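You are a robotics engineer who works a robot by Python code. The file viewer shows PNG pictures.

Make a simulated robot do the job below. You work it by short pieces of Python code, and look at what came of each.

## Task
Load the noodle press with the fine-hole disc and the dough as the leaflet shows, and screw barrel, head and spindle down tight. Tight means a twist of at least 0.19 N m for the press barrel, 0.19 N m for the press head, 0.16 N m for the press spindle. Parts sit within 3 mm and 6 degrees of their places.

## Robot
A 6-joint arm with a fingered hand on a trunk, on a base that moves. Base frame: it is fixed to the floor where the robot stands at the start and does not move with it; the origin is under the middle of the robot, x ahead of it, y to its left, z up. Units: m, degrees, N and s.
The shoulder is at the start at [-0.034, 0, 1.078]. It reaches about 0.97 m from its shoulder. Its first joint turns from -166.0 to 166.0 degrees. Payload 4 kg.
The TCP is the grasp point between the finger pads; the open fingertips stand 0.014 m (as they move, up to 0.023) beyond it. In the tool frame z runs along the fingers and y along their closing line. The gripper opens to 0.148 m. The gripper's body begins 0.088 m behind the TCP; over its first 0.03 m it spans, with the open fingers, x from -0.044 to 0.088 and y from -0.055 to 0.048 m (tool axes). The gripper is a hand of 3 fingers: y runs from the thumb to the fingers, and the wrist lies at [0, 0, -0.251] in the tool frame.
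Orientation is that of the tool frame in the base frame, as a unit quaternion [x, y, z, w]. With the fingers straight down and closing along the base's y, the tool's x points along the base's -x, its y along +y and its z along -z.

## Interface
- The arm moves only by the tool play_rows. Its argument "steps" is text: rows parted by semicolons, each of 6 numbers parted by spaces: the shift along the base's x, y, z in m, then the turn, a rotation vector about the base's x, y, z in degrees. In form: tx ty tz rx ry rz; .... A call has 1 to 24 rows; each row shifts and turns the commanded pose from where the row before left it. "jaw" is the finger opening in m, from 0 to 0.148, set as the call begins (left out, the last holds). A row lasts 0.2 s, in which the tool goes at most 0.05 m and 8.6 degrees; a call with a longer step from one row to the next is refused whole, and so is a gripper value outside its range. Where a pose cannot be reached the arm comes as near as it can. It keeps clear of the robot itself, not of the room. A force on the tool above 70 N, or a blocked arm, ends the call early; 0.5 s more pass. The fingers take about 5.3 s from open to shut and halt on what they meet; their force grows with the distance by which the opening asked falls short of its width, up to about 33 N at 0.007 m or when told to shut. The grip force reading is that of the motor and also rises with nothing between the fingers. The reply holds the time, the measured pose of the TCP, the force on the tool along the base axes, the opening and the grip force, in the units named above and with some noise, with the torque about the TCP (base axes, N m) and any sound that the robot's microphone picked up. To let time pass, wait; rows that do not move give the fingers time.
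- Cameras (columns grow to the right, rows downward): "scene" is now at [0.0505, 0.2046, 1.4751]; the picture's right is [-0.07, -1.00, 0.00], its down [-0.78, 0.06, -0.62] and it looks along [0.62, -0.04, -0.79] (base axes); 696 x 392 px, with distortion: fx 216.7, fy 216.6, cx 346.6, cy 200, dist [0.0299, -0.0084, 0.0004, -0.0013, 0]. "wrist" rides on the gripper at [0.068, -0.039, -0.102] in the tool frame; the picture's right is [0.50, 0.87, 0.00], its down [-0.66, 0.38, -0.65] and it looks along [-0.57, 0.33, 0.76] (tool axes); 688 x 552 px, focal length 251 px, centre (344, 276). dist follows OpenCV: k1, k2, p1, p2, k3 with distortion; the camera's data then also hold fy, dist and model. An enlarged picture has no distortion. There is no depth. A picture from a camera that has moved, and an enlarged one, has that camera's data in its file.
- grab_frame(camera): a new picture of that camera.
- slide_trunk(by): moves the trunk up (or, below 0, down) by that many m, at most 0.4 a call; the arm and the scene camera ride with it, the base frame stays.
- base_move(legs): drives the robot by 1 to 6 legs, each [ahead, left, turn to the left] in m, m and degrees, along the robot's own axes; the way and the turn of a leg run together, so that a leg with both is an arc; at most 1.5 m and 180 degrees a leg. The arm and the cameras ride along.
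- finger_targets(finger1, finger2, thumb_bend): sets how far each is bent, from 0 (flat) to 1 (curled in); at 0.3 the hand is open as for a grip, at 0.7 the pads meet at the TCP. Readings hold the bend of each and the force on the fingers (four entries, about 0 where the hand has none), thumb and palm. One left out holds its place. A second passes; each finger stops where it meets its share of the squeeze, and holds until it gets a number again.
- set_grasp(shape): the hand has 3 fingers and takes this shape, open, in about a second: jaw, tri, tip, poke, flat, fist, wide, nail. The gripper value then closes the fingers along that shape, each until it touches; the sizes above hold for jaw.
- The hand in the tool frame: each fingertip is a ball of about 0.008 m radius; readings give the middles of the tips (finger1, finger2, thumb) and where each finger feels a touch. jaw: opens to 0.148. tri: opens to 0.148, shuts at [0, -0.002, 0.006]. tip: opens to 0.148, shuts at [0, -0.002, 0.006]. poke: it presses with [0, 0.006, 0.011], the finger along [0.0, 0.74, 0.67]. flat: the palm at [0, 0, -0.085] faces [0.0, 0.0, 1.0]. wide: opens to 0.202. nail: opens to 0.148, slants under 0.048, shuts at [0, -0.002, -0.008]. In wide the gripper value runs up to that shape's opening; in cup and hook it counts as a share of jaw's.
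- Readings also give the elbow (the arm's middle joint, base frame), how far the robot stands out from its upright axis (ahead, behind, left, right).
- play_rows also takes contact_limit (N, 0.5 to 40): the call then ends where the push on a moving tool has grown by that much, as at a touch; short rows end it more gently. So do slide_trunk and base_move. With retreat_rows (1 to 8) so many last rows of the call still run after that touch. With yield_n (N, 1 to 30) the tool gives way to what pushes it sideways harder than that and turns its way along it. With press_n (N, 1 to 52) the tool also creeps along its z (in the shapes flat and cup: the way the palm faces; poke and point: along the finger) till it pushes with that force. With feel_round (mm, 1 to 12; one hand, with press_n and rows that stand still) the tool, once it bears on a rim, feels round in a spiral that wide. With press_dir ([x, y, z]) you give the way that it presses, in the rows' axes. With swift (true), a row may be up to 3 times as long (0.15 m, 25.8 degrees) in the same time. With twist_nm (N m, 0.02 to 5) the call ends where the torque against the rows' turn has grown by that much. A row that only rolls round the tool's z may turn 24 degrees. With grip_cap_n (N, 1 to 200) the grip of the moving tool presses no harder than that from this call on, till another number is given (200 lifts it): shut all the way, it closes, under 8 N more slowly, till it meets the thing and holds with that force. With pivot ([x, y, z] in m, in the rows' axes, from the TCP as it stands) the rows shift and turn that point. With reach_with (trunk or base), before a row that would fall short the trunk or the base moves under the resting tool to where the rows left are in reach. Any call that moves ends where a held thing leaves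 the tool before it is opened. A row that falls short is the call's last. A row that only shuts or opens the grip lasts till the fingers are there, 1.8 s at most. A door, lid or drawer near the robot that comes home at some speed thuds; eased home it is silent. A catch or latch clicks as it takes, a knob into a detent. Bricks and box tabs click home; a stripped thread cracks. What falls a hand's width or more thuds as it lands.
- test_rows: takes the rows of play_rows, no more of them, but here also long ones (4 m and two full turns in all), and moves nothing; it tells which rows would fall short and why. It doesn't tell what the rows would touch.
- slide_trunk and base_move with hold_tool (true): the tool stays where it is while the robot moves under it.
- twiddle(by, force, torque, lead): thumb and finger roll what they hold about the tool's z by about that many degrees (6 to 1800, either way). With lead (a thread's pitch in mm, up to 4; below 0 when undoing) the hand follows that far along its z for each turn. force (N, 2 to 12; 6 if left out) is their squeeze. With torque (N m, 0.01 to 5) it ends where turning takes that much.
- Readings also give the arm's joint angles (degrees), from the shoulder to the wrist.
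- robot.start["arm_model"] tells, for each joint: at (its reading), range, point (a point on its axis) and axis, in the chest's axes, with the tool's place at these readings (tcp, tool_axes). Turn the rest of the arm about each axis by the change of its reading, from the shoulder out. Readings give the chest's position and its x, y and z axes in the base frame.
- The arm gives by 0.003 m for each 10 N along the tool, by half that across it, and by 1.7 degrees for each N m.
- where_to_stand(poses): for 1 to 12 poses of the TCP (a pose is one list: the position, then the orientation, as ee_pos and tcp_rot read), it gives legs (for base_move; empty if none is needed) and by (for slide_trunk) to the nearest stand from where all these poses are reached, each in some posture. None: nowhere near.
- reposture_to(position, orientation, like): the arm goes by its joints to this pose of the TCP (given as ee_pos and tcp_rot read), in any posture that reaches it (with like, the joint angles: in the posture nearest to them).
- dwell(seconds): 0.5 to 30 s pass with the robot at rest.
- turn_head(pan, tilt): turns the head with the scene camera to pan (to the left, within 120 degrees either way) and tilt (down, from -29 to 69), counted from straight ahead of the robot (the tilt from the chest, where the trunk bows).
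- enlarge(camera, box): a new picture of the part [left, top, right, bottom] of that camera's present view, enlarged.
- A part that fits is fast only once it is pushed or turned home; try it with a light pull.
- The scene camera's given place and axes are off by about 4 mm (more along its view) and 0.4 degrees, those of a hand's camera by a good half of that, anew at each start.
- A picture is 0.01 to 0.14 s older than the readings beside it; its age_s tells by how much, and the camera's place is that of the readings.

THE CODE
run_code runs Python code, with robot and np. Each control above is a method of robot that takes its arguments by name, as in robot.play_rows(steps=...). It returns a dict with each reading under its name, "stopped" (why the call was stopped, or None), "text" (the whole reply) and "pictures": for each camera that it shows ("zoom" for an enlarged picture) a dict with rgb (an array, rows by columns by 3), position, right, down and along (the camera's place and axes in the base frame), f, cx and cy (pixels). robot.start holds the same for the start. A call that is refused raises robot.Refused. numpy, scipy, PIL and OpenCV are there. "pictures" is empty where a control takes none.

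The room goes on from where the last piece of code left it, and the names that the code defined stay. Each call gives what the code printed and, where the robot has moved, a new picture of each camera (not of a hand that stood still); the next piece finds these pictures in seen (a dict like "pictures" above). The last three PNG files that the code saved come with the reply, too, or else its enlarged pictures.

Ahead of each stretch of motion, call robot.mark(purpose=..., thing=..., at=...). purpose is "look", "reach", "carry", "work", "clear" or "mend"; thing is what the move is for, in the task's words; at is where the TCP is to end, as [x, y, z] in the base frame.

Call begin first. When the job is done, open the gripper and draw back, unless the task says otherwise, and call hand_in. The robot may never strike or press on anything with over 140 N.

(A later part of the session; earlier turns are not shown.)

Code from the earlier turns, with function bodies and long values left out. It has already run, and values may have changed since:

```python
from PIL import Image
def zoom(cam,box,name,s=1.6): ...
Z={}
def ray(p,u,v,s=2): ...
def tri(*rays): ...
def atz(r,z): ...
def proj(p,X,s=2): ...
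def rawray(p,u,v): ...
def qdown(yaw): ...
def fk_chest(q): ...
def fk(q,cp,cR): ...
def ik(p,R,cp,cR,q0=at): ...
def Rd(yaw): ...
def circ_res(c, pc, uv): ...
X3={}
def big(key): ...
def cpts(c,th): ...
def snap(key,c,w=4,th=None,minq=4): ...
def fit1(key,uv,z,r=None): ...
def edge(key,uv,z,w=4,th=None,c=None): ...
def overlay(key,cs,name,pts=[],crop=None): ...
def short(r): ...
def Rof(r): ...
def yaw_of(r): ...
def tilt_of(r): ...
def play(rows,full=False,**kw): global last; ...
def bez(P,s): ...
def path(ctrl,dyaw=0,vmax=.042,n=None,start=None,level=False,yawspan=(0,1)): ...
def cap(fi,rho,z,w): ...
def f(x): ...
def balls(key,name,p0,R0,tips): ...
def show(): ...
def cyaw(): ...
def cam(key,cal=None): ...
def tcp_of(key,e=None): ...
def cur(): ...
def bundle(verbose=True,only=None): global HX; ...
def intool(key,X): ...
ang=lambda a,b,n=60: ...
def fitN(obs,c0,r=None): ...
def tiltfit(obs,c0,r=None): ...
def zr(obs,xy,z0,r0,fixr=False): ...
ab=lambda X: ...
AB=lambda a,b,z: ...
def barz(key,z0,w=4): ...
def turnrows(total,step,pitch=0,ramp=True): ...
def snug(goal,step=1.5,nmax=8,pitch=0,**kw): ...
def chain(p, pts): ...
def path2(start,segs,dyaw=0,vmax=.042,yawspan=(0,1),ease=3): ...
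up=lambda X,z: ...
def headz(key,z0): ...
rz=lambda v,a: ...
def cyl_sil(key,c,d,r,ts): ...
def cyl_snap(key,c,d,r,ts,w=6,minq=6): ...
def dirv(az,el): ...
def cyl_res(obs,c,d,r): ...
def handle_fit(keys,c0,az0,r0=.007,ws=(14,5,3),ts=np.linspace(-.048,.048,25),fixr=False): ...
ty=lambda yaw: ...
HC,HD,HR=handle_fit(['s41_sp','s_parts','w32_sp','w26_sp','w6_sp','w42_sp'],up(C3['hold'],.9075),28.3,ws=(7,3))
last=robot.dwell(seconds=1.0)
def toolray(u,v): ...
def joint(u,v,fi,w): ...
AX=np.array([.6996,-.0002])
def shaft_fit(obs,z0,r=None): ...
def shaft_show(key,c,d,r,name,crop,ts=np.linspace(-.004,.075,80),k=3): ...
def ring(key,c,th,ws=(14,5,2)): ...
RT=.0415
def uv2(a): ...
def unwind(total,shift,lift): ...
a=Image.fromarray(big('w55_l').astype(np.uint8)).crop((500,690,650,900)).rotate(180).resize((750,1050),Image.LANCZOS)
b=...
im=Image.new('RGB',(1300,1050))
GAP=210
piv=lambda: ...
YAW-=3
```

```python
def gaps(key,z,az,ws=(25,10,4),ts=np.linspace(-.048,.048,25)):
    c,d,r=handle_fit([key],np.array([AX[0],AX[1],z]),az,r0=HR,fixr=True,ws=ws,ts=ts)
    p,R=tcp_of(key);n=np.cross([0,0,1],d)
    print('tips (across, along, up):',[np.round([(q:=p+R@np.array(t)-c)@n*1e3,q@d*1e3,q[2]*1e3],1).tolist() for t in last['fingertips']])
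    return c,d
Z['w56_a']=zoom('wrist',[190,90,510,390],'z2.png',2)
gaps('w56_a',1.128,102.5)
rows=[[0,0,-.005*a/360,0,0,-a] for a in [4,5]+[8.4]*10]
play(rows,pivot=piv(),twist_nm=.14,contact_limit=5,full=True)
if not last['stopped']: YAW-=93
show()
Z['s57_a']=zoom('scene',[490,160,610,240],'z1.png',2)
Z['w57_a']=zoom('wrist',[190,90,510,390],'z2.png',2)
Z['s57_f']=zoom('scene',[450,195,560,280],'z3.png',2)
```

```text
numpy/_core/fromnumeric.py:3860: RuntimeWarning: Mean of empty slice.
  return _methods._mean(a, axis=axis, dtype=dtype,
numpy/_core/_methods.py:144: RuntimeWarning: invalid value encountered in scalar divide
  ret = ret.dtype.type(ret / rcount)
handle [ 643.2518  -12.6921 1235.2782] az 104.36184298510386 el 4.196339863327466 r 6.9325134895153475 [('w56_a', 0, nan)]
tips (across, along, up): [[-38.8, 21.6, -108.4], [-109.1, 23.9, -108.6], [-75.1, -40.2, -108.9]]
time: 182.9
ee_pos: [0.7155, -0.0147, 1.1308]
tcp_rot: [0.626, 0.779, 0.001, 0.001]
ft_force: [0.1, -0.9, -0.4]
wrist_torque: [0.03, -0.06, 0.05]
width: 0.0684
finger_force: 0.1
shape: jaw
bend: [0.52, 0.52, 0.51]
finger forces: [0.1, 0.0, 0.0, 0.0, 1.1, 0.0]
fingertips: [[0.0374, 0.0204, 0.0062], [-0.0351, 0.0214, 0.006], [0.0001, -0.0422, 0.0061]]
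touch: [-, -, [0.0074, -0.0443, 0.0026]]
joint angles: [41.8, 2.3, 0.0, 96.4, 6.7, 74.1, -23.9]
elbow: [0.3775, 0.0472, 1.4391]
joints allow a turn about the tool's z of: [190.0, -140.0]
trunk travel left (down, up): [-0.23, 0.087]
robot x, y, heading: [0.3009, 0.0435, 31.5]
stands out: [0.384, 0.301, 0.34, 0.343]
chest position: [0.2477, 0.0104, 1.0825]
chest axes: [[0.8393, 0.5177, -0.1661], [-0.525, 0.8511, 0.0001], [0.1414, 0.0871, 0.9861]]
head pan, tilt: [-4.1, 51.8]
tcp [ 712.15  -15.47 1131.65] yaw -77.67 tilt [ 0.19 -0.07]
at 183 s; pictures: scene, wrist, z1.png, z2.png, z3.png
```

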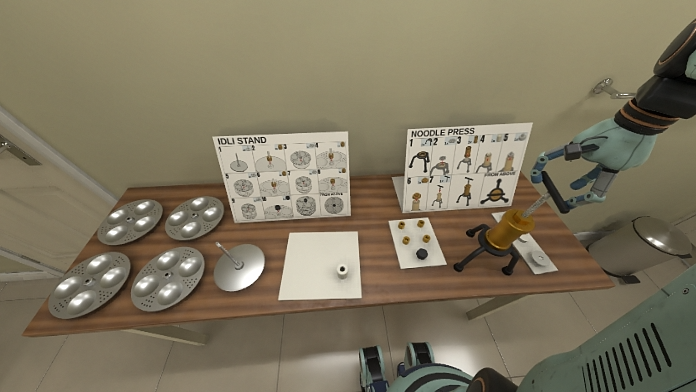

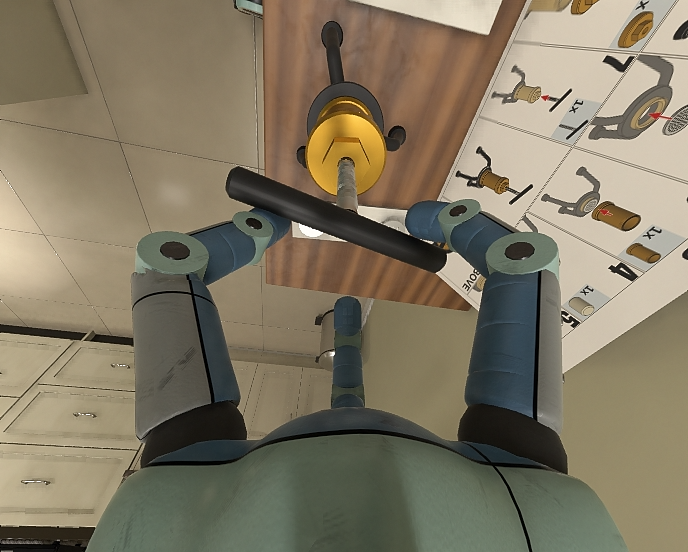

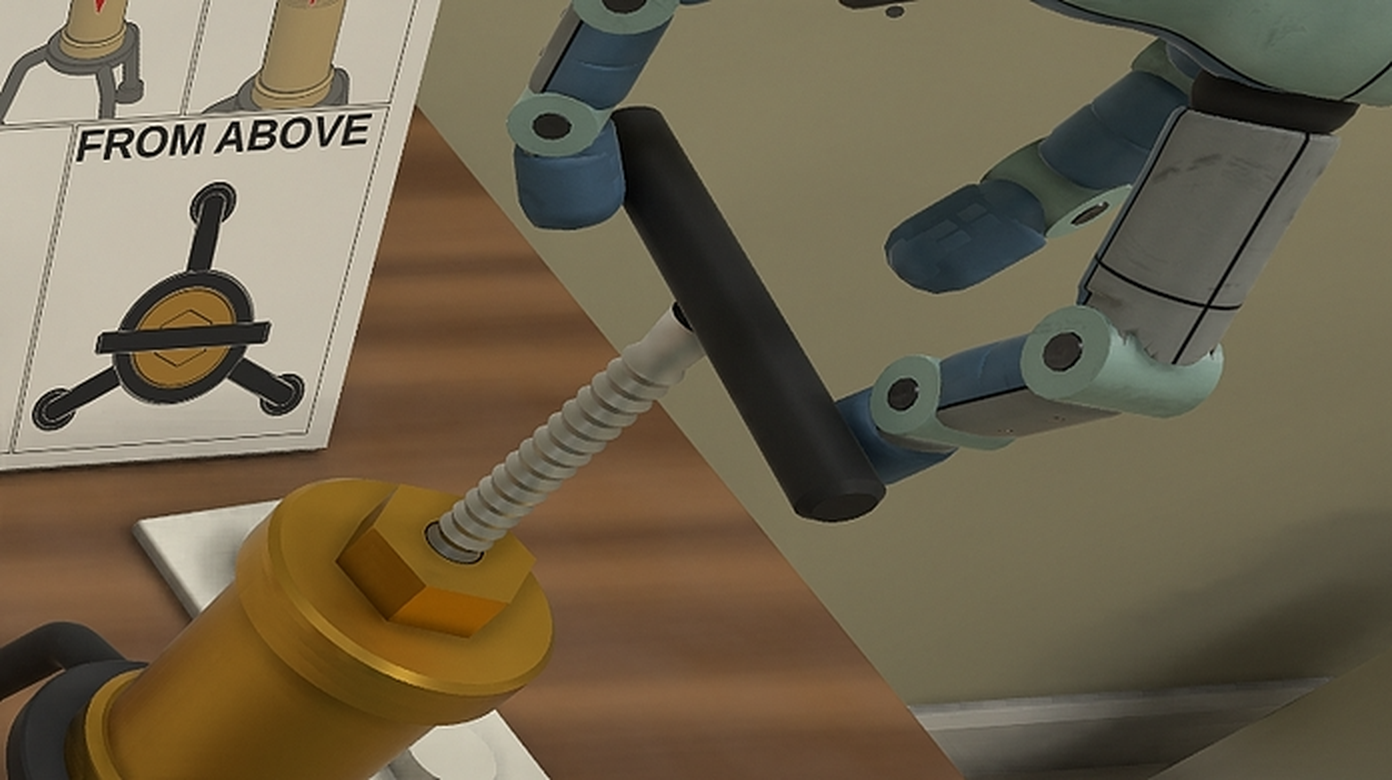

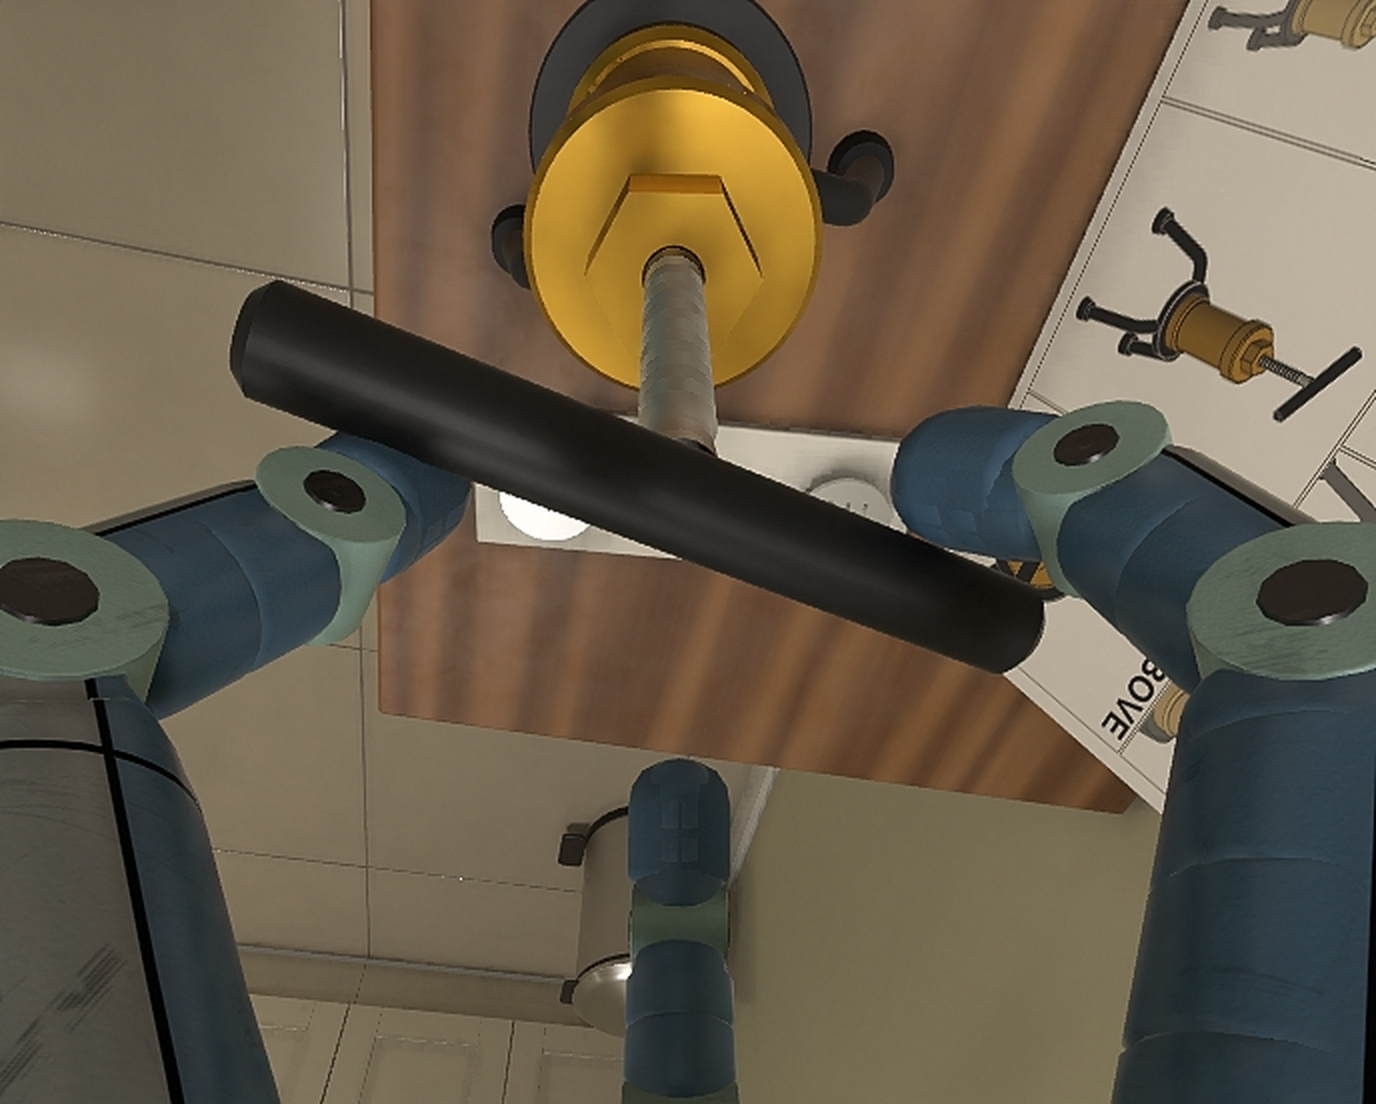

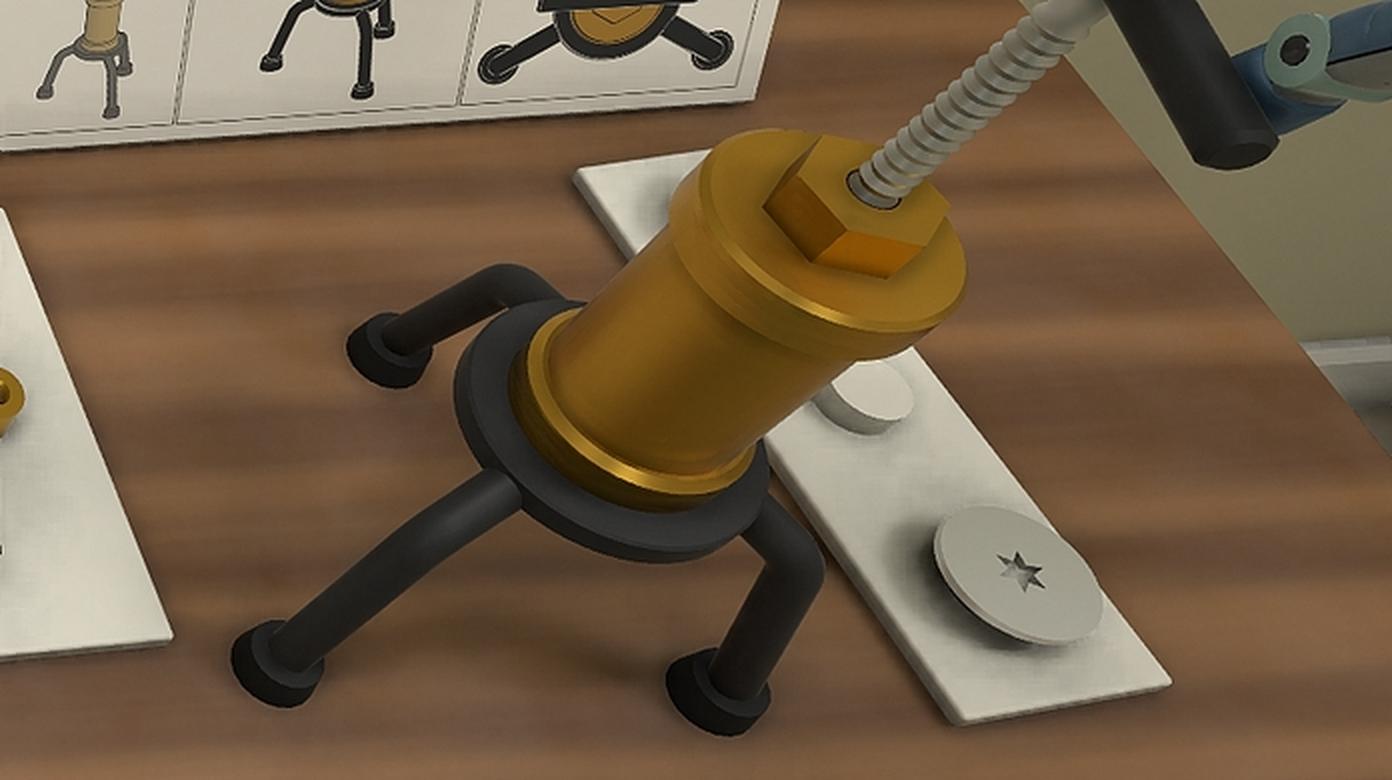

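```python
def crank(steps,tw=.14,cl=5,full=False):
    global YAW
    r=play([[0,0,-.005*a/360,0,0,-a] for a in steps],pivot=piv(),twist_nm=tw,contact_limit=cl,full=full)
    if not r['stopped']: YAW-=sum(steps)
    else: print(r['text'].split('\n')[-1])
    print('  fingers',r['finger forces'],r.get('touch'),[l for l in r['text'].split('\n') if 'sound' in l or 'heard' in l])
    return not r['stopped']
crank([6]+[8.4]*21+[4])
show();print(YAW)
Z['s58_a']=zoom('scene',[490,160,610,240],'z1.png',2)
Z['w58_a']=zoom('wrist',[190,90,510,390],'z2.png',2)
def gaps(keys,z,az,ws=(20,8,4),ts=np.linspace(-.048,.048,25)):
    c,d,r=handle_fit(keys,np.array([AX[0],AX[1],z]),az,r0=HR,fixr=True,ws=ws,ts=ts)
    p,R=tcp_of(keys[0]);n=np.cross([0,0,1],d)
    print('tips (across, along, up):',[np.round([(q:=p+R@np.array(t)-c)@n*1e3,q@d*1e3,q[2]*1e3],1).tolist() for t in last['fingertips']])
    return c,d
gaps(['w58_a','s58_a'],1.1243,(YAW+120-24.5)%360)
```

```text
t 187.9 stop None pos [0.6876, 0.0179, 1.1294] yaw/tilt 95.91 [-0.09  0.08] F [0.9, -0.5, 0.2] T [0.01, -0.01, 0.06] w 0.0667 ff 0.1 q7 166.9
  fingers [0.7, 0.0, 0.1, 0.1, 0.3, 0.0] [[0.0299, 0.0222, 0.0057], None, [0.0074, -0.0441, 0.0037]] []
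tcp [ 686.88   19.43 1129.04] yaw 95.96 tilt [-0.16  0.1 ]
-263.9
handle [ 699.3446    1.0441 1125.4618] az 193.83074239854463 el 0.04207978984494372 r 6.9325134895153475 [('w58_a', 45, 0.11), ('s58_a', 44, 0.04)]
tips (across, along, up): [[13.2, 33.6, -3.1], [-58.6, 24.1, -2.3], [-15.0, -34.1, -2.6]]
at 188 s; pictures: scene, wrist, z1.png, z2.png
```

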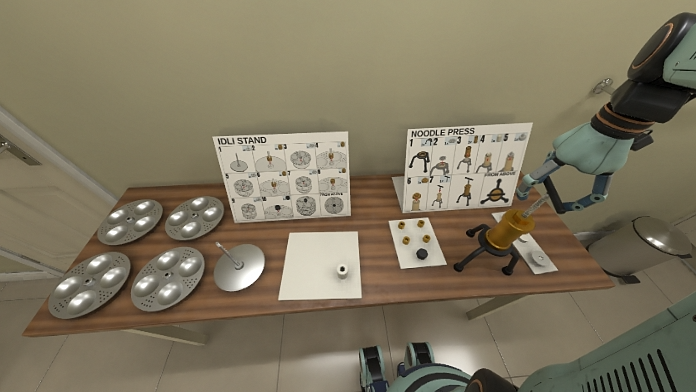

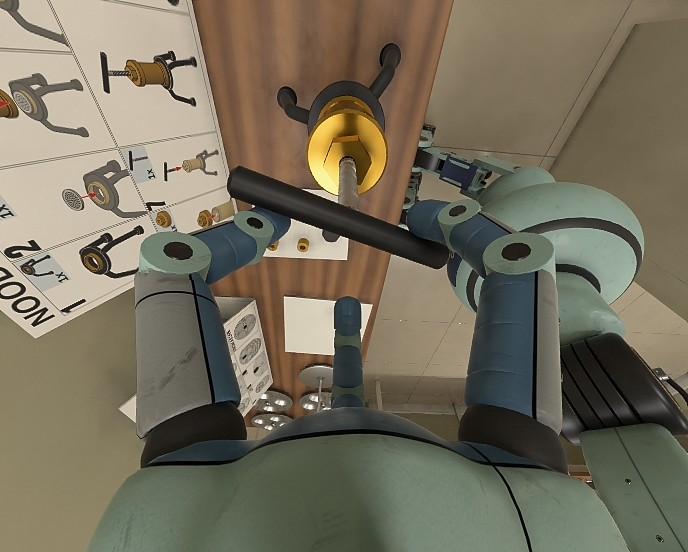

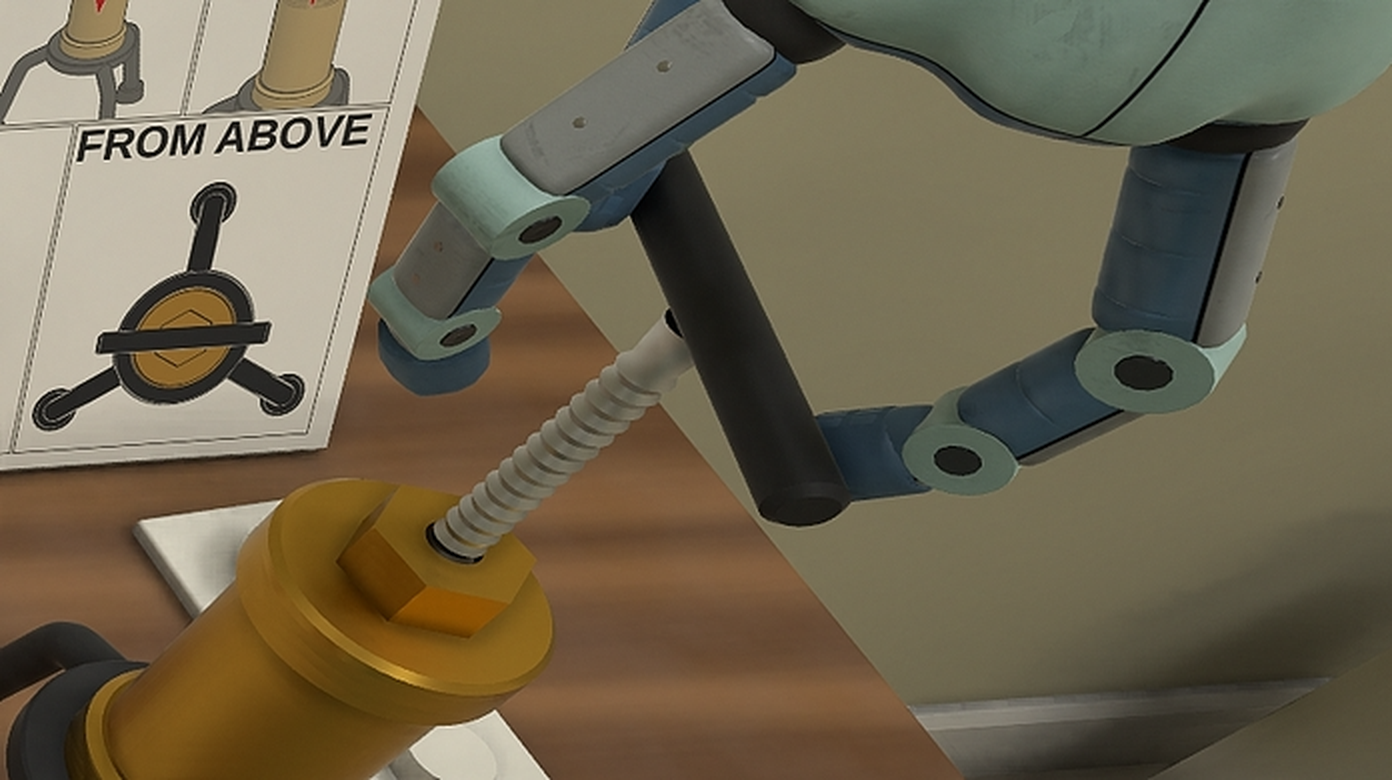

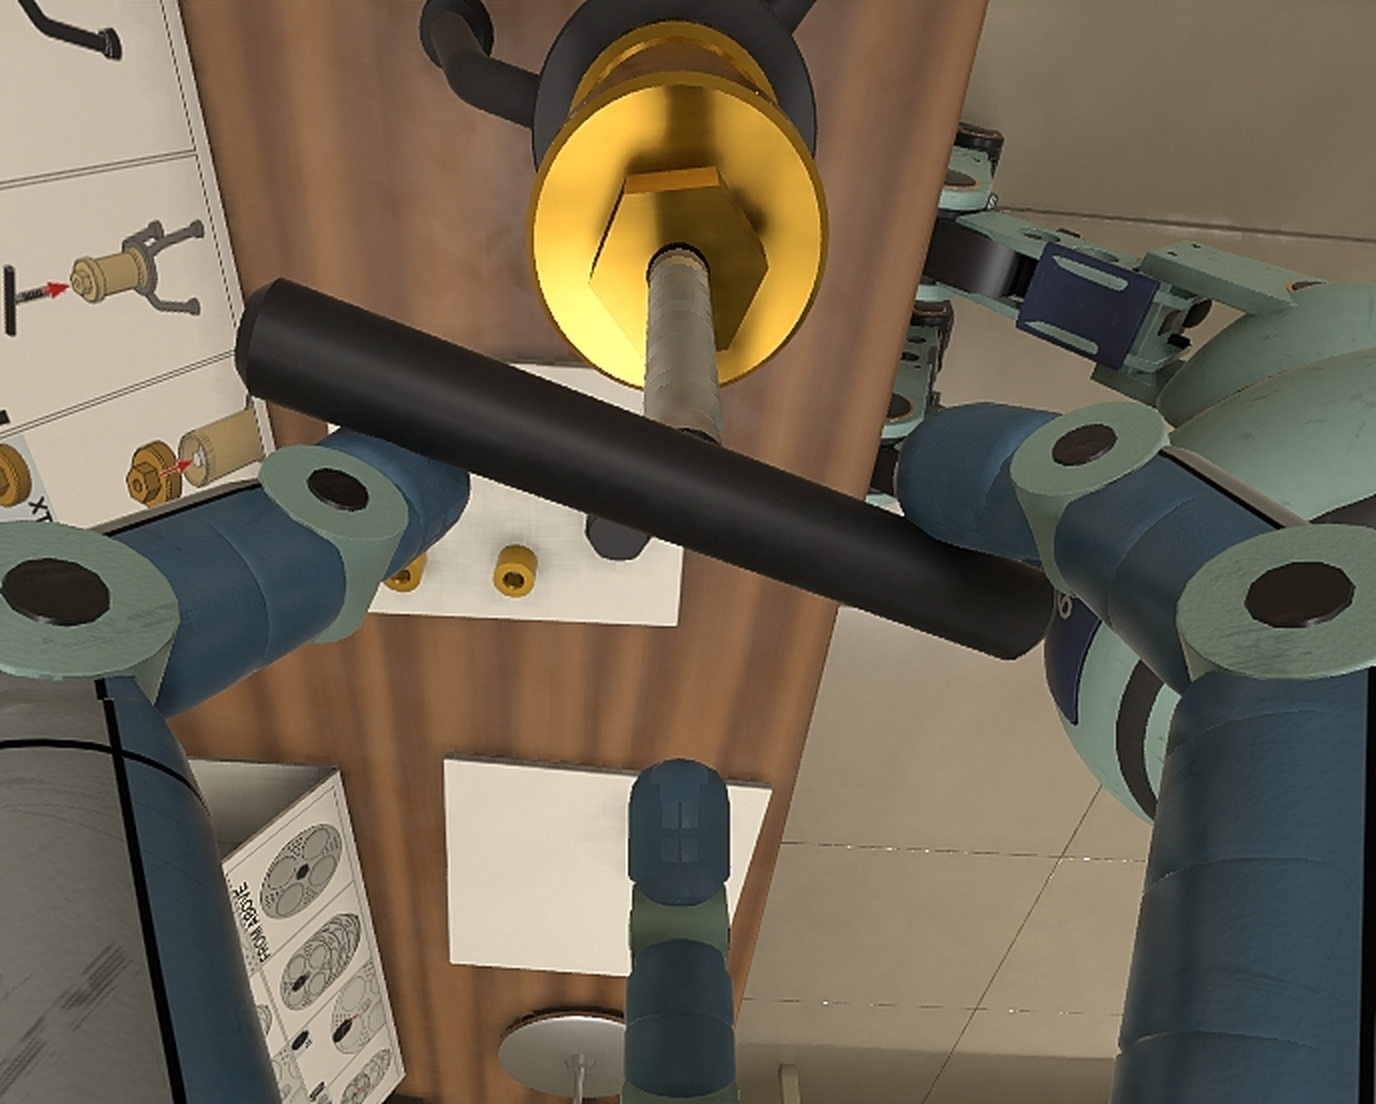

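```python
def rewind(total,newgap,hz,lift=.027,down=.026,corr=(0,0,0)):
    """back off, lift over the handle, wind the wrist back, come down behind the arms"""
    global YAW,GAP
    T=lambda y,g:-RT/2*uv2(y+g)
    y0=YAW;y1=YAW+total
    robot.mark(purpose='reach',thing='press spindle',at=(np.r_[AX[:2],hz+.005]+T(y1,newgap)).tolist())
    rows=[];y=y0
    for a,z in [(5,.001),(4,.009),(2,.011),(1,lift-.021)]:
        rows.append(np.r_[T(y+a,GAP)-T(y,GAP)+[0,0,z],0,0,a]);y+=a
    S=T(y1,newgap)-T(y,GAP)+np.array(corr);rest=y1-y-2*8.4;n=int(np.ceil(rest/23.5))
    u=S/np.linalg.norm(S);m=min(.0016,np.linalg.norm(S)/(n+2));e=(np.linalg.norm(S)-n*m)/2
    rows+=[np.r_[u*e,0,0,8.4]]+[np.r_[u*m,0,0,rest/n]]*n+[np.r_[u*e,0,0,8.4]]
    r=play(rows);YAW=y1;GAP=newgap
    if r['stopped']: return False
    r=play([[0,0,-.008,0,0,0],[0,0,-.011,0,0,0],[0,0,-(down-.019),0,0,-3]],pivot=piv(),contact_limit=4)
    if r['stopped']: return False
    YAW-=3;return True
ok=rewind(311,90,1.1248,corr=(0,-.0006,0))
if ok:
    robot.mark(purpose='work',thing='press spindle',at=(np.r_[AX[:2],1.1258]-RT/2*uv2(YAW-308+GAP)).tolist())
    ok=crank([4,5]+[8.4]*15) and crank([8.4]*20+[5])
show();print(ok,YAW)
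Z['s59_a']=zoom('scene',[490,160,610,240],'z1.png',2)
Z['w59_a']=zoom('wrist',[190,120,510,420],'z2.png',2)
gaps(['w59_a','s59_a'],1.1205,(YAW-22.5)%360)
```

```text
t 192.1 stop None pos [0.7166, -0.0147, 1.1551] yaw/tilt 47.03 [-0.11 -0.05] F [-0.6, 0.3, 0.1] T [0.03, 0.0, 0.02] w 0.0687 ff 0.0 q7 -148.3
t 193.5 stop None pos [0.7143, -0.0152, 1.13] yaw/tilt 44.05 [-0.26  0.02] F [-0.7, -0.5, -0.2] T [-0.01, 0.01, -0.02] w 0.0687 ff 0.1 q7 -145.4
t 197.3 stop None pos [0.6804, 0.0003, 1.1278] yaw/tilt -90.97 [-0.   -0.16] F [-0.7, 0.7, 0.3] T [-0.01, 0.02, 0.06] w 0.0691 ff 0.1 q7 -8.9
  fingers [0.9, 0.1, 0.0, 0.0, 0.0, 0.0] [[0.0351, 0.0279, 0.0033], None, None] []
t 202.1 stop None pos [0.7211, 0.0018, 1.1255] yaw/tilt 95.91 [ 0.09 -0.08] F [0.4, -1.1, 0.0] T [0.03, 0.02, 0.05] w 0.0692 ff 0.0 q7 165.3
  fingers [0.8, 0.3, 0.0, 0.0, 0.0, 0.0] [[0.0351, 0.0285, 0.005], None, None] []
tcp [ 721.25    1.95 1126.54] yaw 95.91 tilt [-0.03 -0.08]
True -263.9
handle [ 699.9847   -0.3132 1119.662 ] az 72.83753518504835 el 0.014276372756286026 r 6.9325134895153475 [('w59_a', 41, 0.03), ('s59_a', 42, 0.05)]
tips (across, along, up): [[-14.6, -34.6, 0.9], [14.9, 33.3, 0.9], [-58.5, 25.2, 1.4]]
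at 202 s; pictures: scene, wrist, z1.png, z2.png
```

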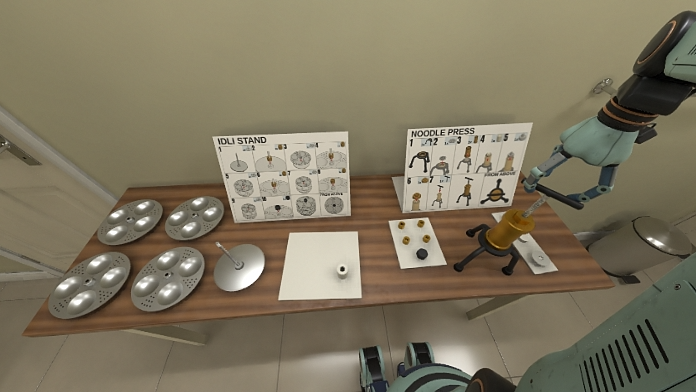

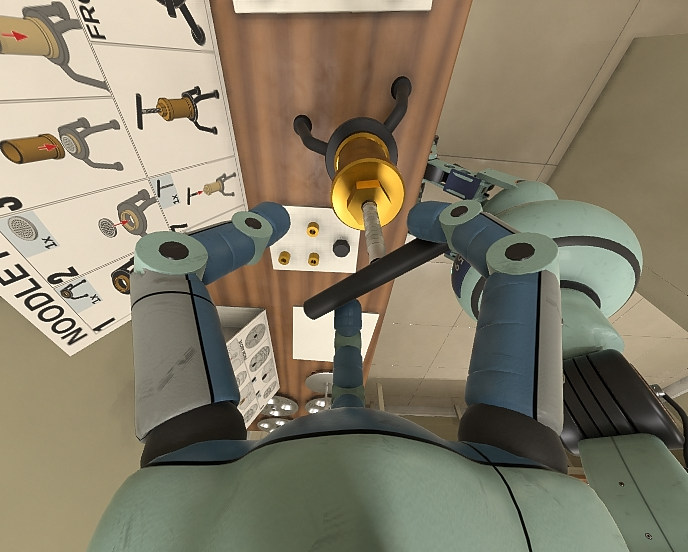

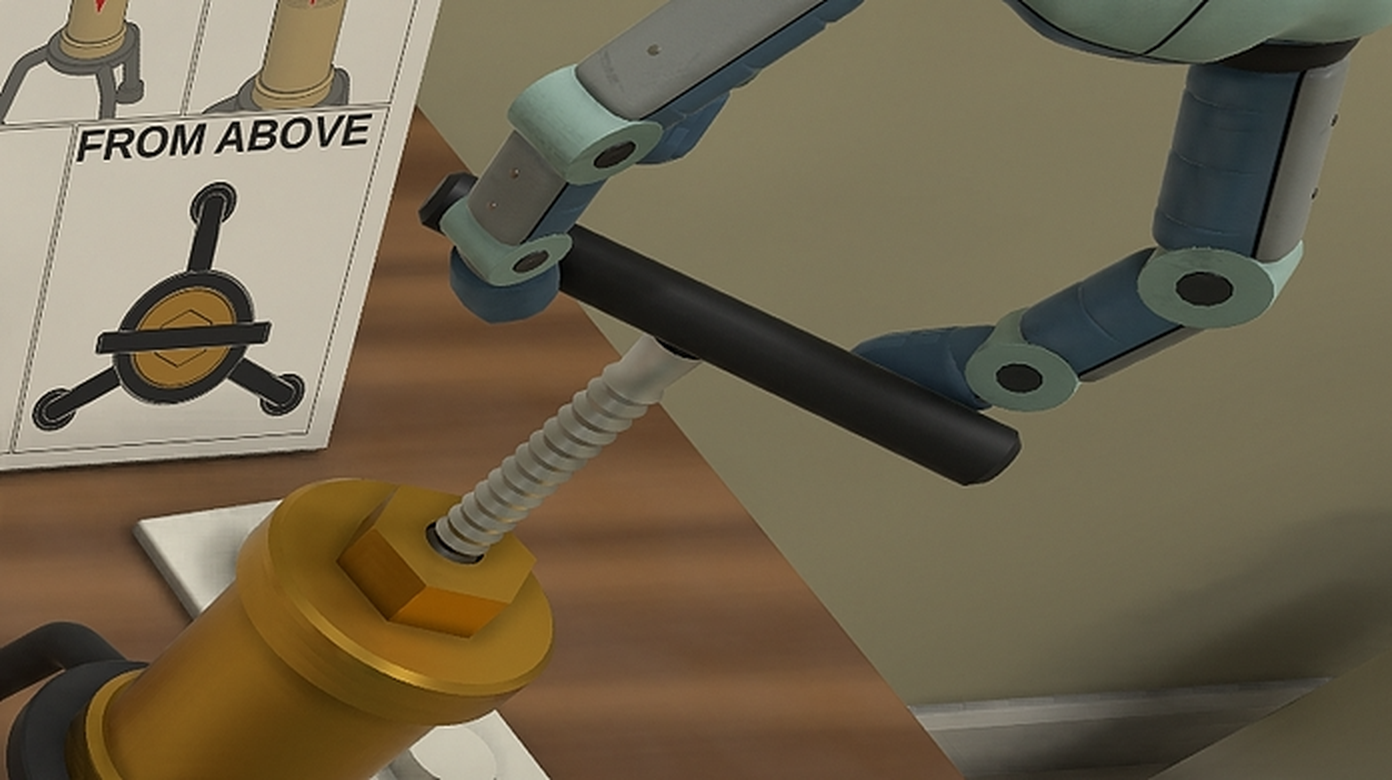

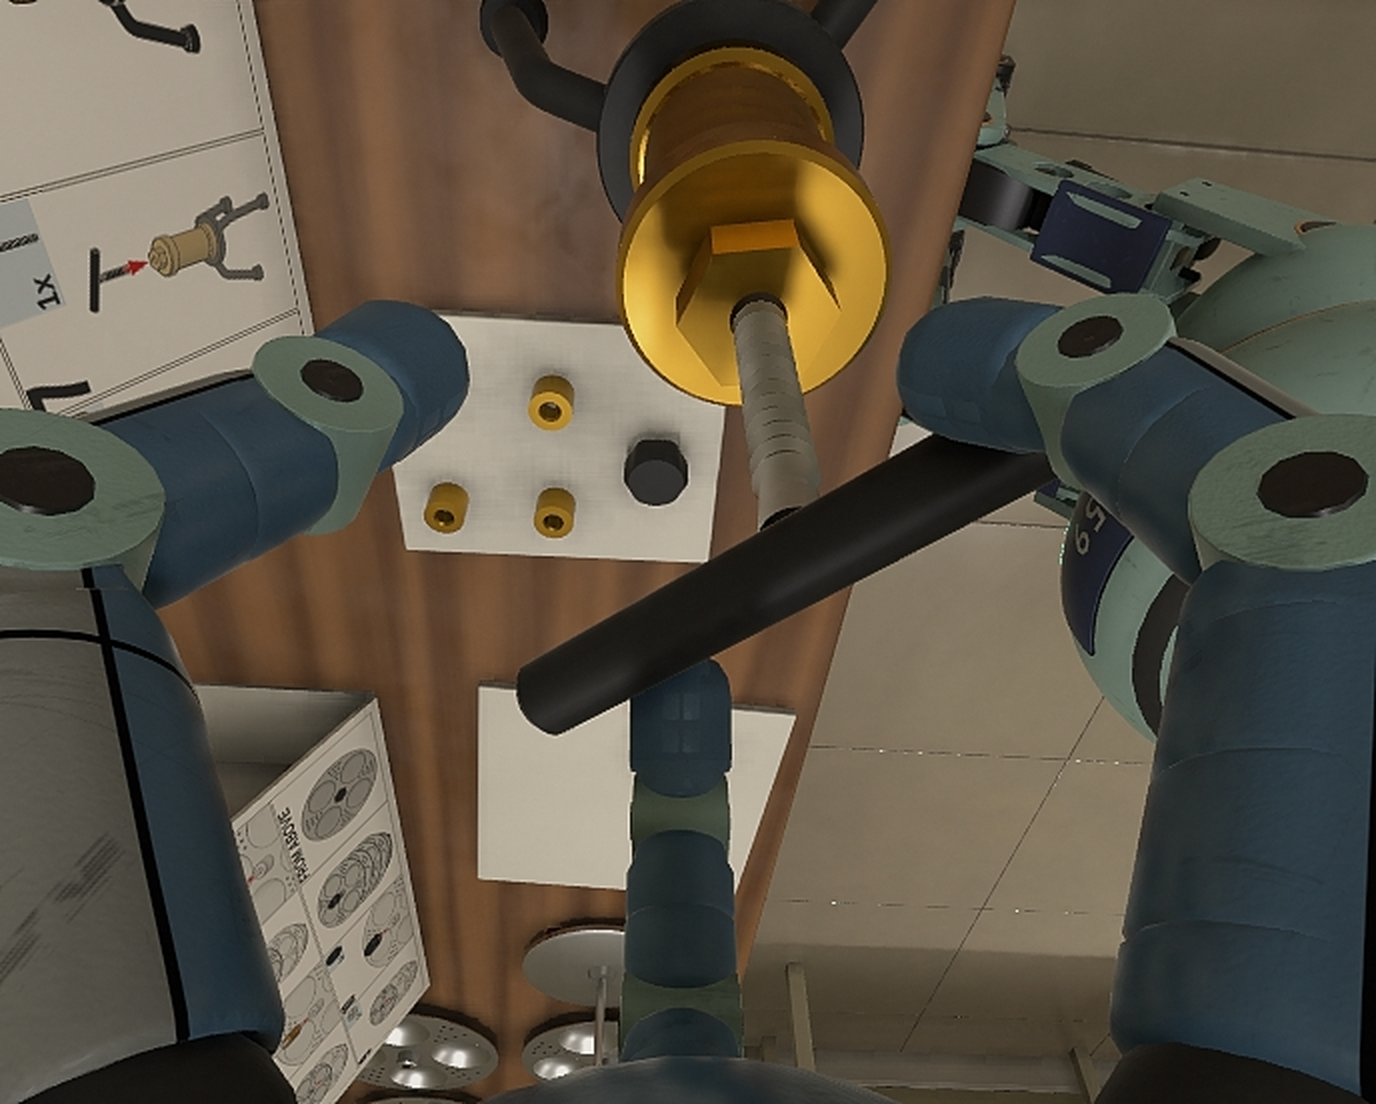

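```python
ok=rewind(311,330,1.1202,lift=.025,down=.026,corr=(-.0005,0,0))
if ok:
    robot.mark(purpose='work',thing='press spindle',at=(np.r_[AX[:2],1.1208]-RT/2*uv2(YAW-308+GAP)).tolist())
    ok=crank([4,5]+[8.4]*15) and crank([8.4]*20+[5])
show();print(ok,YAW)
Z['s60_a']=zoom('scene',[490,160,610,240],'z1.png',2)
Z['w60_a']=zoom('wrist',[190,120,510,420],'z2.png',2)
gaps(['w60_a','s60_a'],1.116,(YAW+60-22.5)%360)
```

```text
t 206.3 stop None pos [0.6806, -0.007, 1.1506] yaw/tilt 47.28 [0.01 0.26] F [0.0, 1.1, 0.2] T [-0.02, -0.01, -0.01] w 0.0689 ff 0.0 q7 -148.6
t 207.8 stop None pos [0.6804, -0.0045, 1.1243] yaw/tilt 44.31 [-0.15  0.06] F [-0.4, -0.8, 0.0] T [-0.01, -0.02, 0.0] w 0.0689 ff 0.1 q7 -145.5
t 211.6 stop None pos [0.7108, 0.0181, 1.1232] yaw/tilt -90.81 [-0.24  0.08] F [0.8, 0.6, 0.3] T [-0.01, 0.0, 0.01] w 0.069 ff 0.1 q7 -6.0
  fingers [0.0, 0.9, 0.1, 0.1, 0.1, 0.1] [None, [-0.0431, 0.0171, 0.0025], None] []
t 216.3 stop None pos [0.6923, -0.0186, 1.1213] yaw/tilt 96.32 [-0.01  0.16] F [-0.6, -1.0, -0.3] T [0.01, 0.01, 0.03] w 0.0668 ff 0.1 q7 160.7
  fingers [0.1, 0.8, 0.0, 0.1, 0.2, 0.0] [None, [-0.0419, 0.0163, 0.0035], None] []
tcp [ 690.41  -18.91 1122.98] yaw 96.24 tilt [-0.02  0.15]
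True -263.9
handle [ 699.7978   -0.0117 1115.2753] az 132.36437666999396 el -0.8516709399082124 r 6.9325134895153475 [('w60_a', 46, 0.08), ('s60_a', 33, 0.08)]
tips (across, along, up): [[57.9, -24.7, 1.9], [15.8, 34.0, 1.2], [-14.0, -32.8, 1.6]]
at 216 s; pictures: scene, wrist, z1.png, z2.png
```

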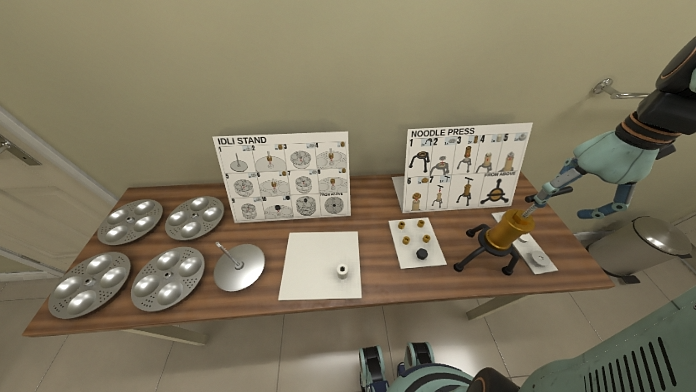

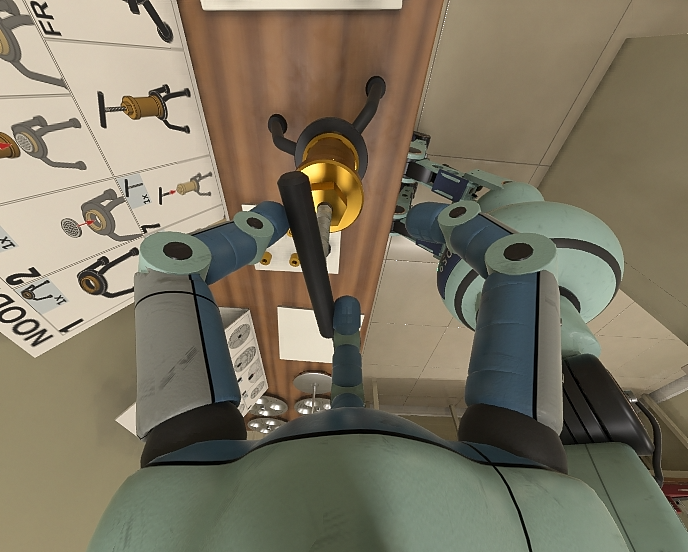

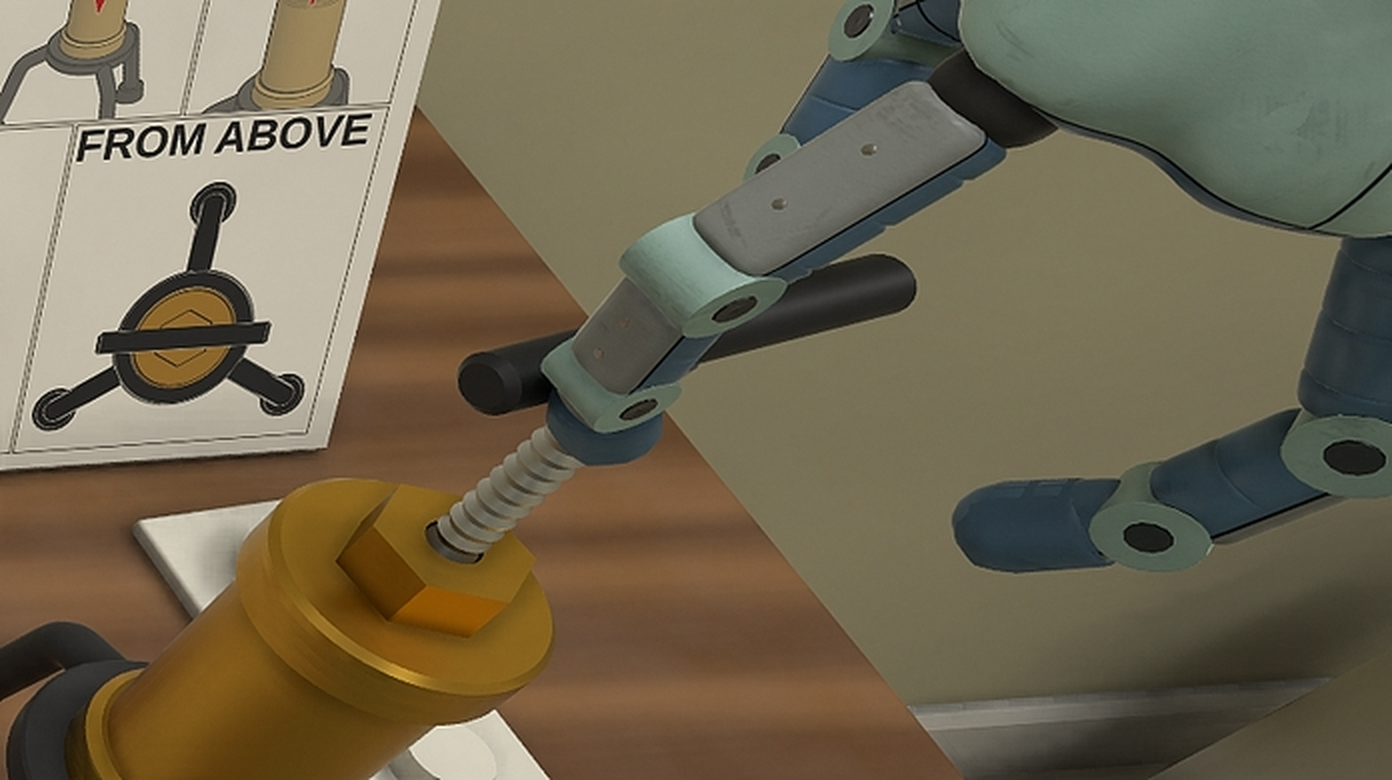

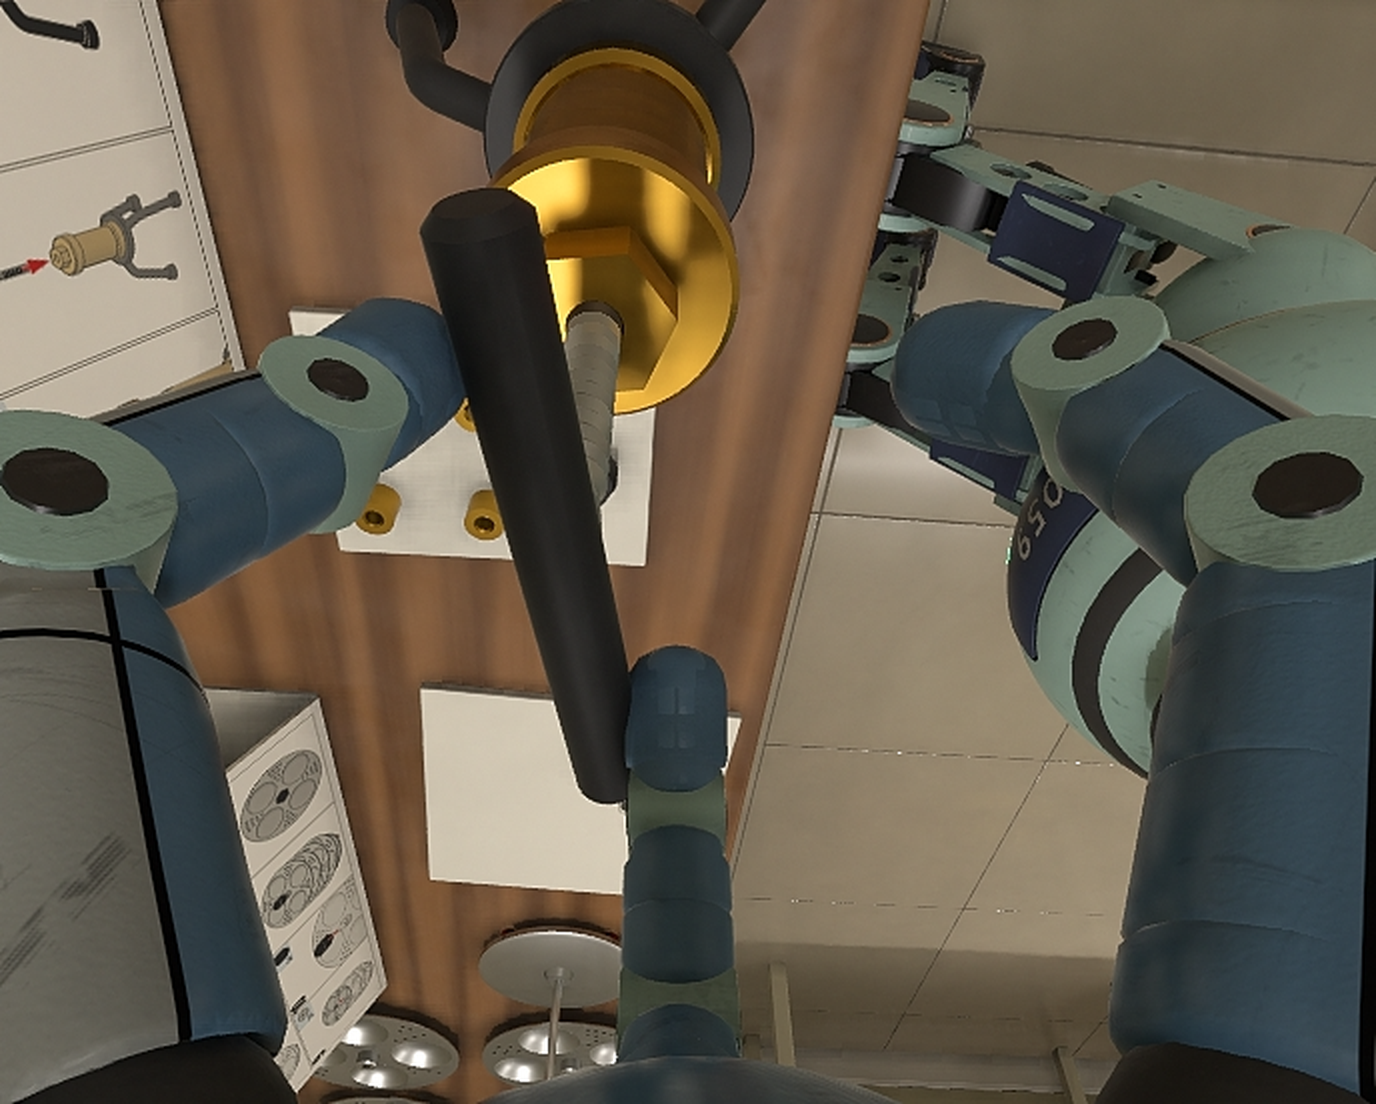

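```python
ok=rewind(311,210,1.1155,lift=.025,down=.0272,corr=-.0007*uv2(YAW+311+210))
RT=.0429
if ok:
    robot.mark(purpose='work',thing='press spindle',at=(np.r_[AX[:2],1.116]-RT/2*uv2(YAW-275+GAP)).tolist())
    ok=crank([4,5]+[8.4]*21+[7,5],tw=.12) and crank([4]*24,tw=.11,cl=4)
show();print(ok,YAW)
Z['s61_a']=zoom('scene',[490,160,610,240],'z1.png',2)
Z['w61_a']=zoom('wrist',[190,90,510,390],'z2.png',2)
Z['s61_f']=zoom('scene',[450,195,560,280],'z3.png',2)
gaps(['w61_a','s61_a'],1.112,(yaw_of(last)+120-22.5)%360)
```

```text
t 220.6 stop None pos [0.7042, 0.0197, 1.1451] yaw/tilt 46.92 [-0.11 -0.05] F [-0.5, -0.5, -0.2] T [-0.01, -0.01, 0.02] w 0.0672 ff 0.1 q7 -143.2
t 222.0 stop None pos [0.7061, 0.0204, 1.1181] yaw/tilt 44.16 [-0.26  0.02] F [-0.1, -0.3, 0.0] T [-0.01, 0.0, -0.01] w 0.0672 ff 0.0 q7 -140.5
Traceback (most recent call last):
  File "code102", line 5, in <module>
    ok=crank([4,5]+[8.4]*21+[7,5],tw=.12) and crank([4]*24,tw=.11,cl=4)
       ~~~~~^^^^^^^^^^^^^^^^^^^^^^^^^^^^^
  File "code99", line 3, in crank
    r=play([[0,0,-.005*a/360,0,0,-a] for a in steps],pivot=piv(),twist_nm=tw,contact_limit=cl,full=full)
  File "code13", line 12, in play
    last=robot.play_rows(steps='; '.join(' '.join('%.5f'%v for v in row) for row in rows),**kw)
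Refused: the rows must be a list of 1 to 24 entries
at 222 s; pictures: scene, wrist
```

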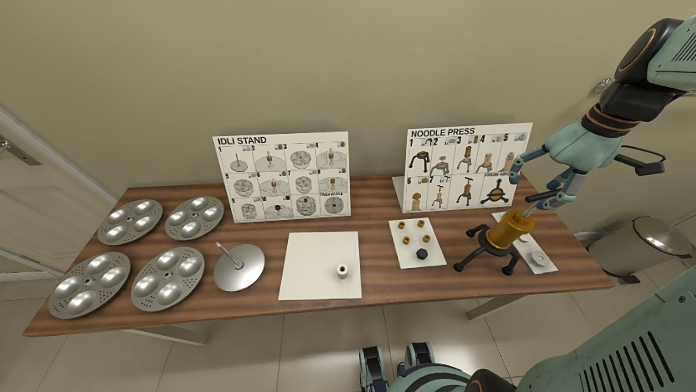

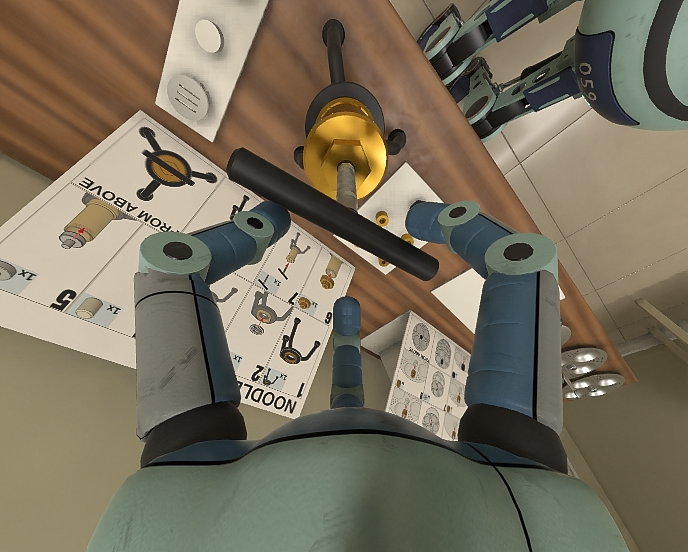

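```python
ok=crank([4,5]+[8.4]*20+[7,5],tw=.12) and crank([4]*24,tw=.11,cl=4)
show();print(ok,YAW)
Z['s61_a']=zoom('scene',[490,160,610,240],'z1.png',2)
Z['w61_a']=zoom('wrist',[190,90,510,390],'z2.png',2)
Z['s61_f']=zoom('scene',[450,195,560,280],'z3.png',2)
gaps(['w61_a','s61_a'],1.112,(yaw_of(last)+120-22.5)%360)
```

```text
t 227.2 stop None pos [0.6898, -0.02, 1.1168] yaw/tilt -144.98 [0.11 0.03] F [-0.2, 0.1, 0.4] T [-0.03, -0.05, 0.05] w 0.0686 ff 0.1 q7 41.9
  fingers [0.6, 0.0, 0.0, 0.0, 0.3, 0.1] [[0.0305, 0.0215, 0.0041], None, [0.007, -0.0435, 0.0017]] []
t 231.1 stop stopped in row 17: the torque grew by the amount asked; the commanded pose is now the measured one pos [0.6777, -0.0005, 1.1165] yaw/tilt 153.4 [0.25 0.06] F [1.4, 0.0, 0.0] T [0.01, 0.0, 0.06] w 0.0671 ff 0.1 q7 106.1
stopped in row 17: the torque grew by the amount asked; the commanded pose is now the measured one
  fingers [1.7, 0.0, 0.1, 0.1, 0.7, 0.0] [[0.0301, 0.0224, 0.0046], None, [0.0074, -0.0447, 0.0007]] []
tcp [ 675.59   -0.57 1116.43] yaw 153.43 tilt [ 0.05 -0.02]
False -144.89999999999998
handle [ 697.537     0.5144 1113.9466] az 251.5151204034147 el 0.007281561885623947 r 6.9325134895153475 [('w61_a', 46, 0.07), ('s61_a', 38, 0.05)]
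tips (across, along, up): [[11.9, 34.6, -3.6], [-59.0, 24.1, -4.1], [-14.6, -33.7, -3.8]]
at 231 s; pictures: scene, wrist, z1.png, z2.png, z3.png
```

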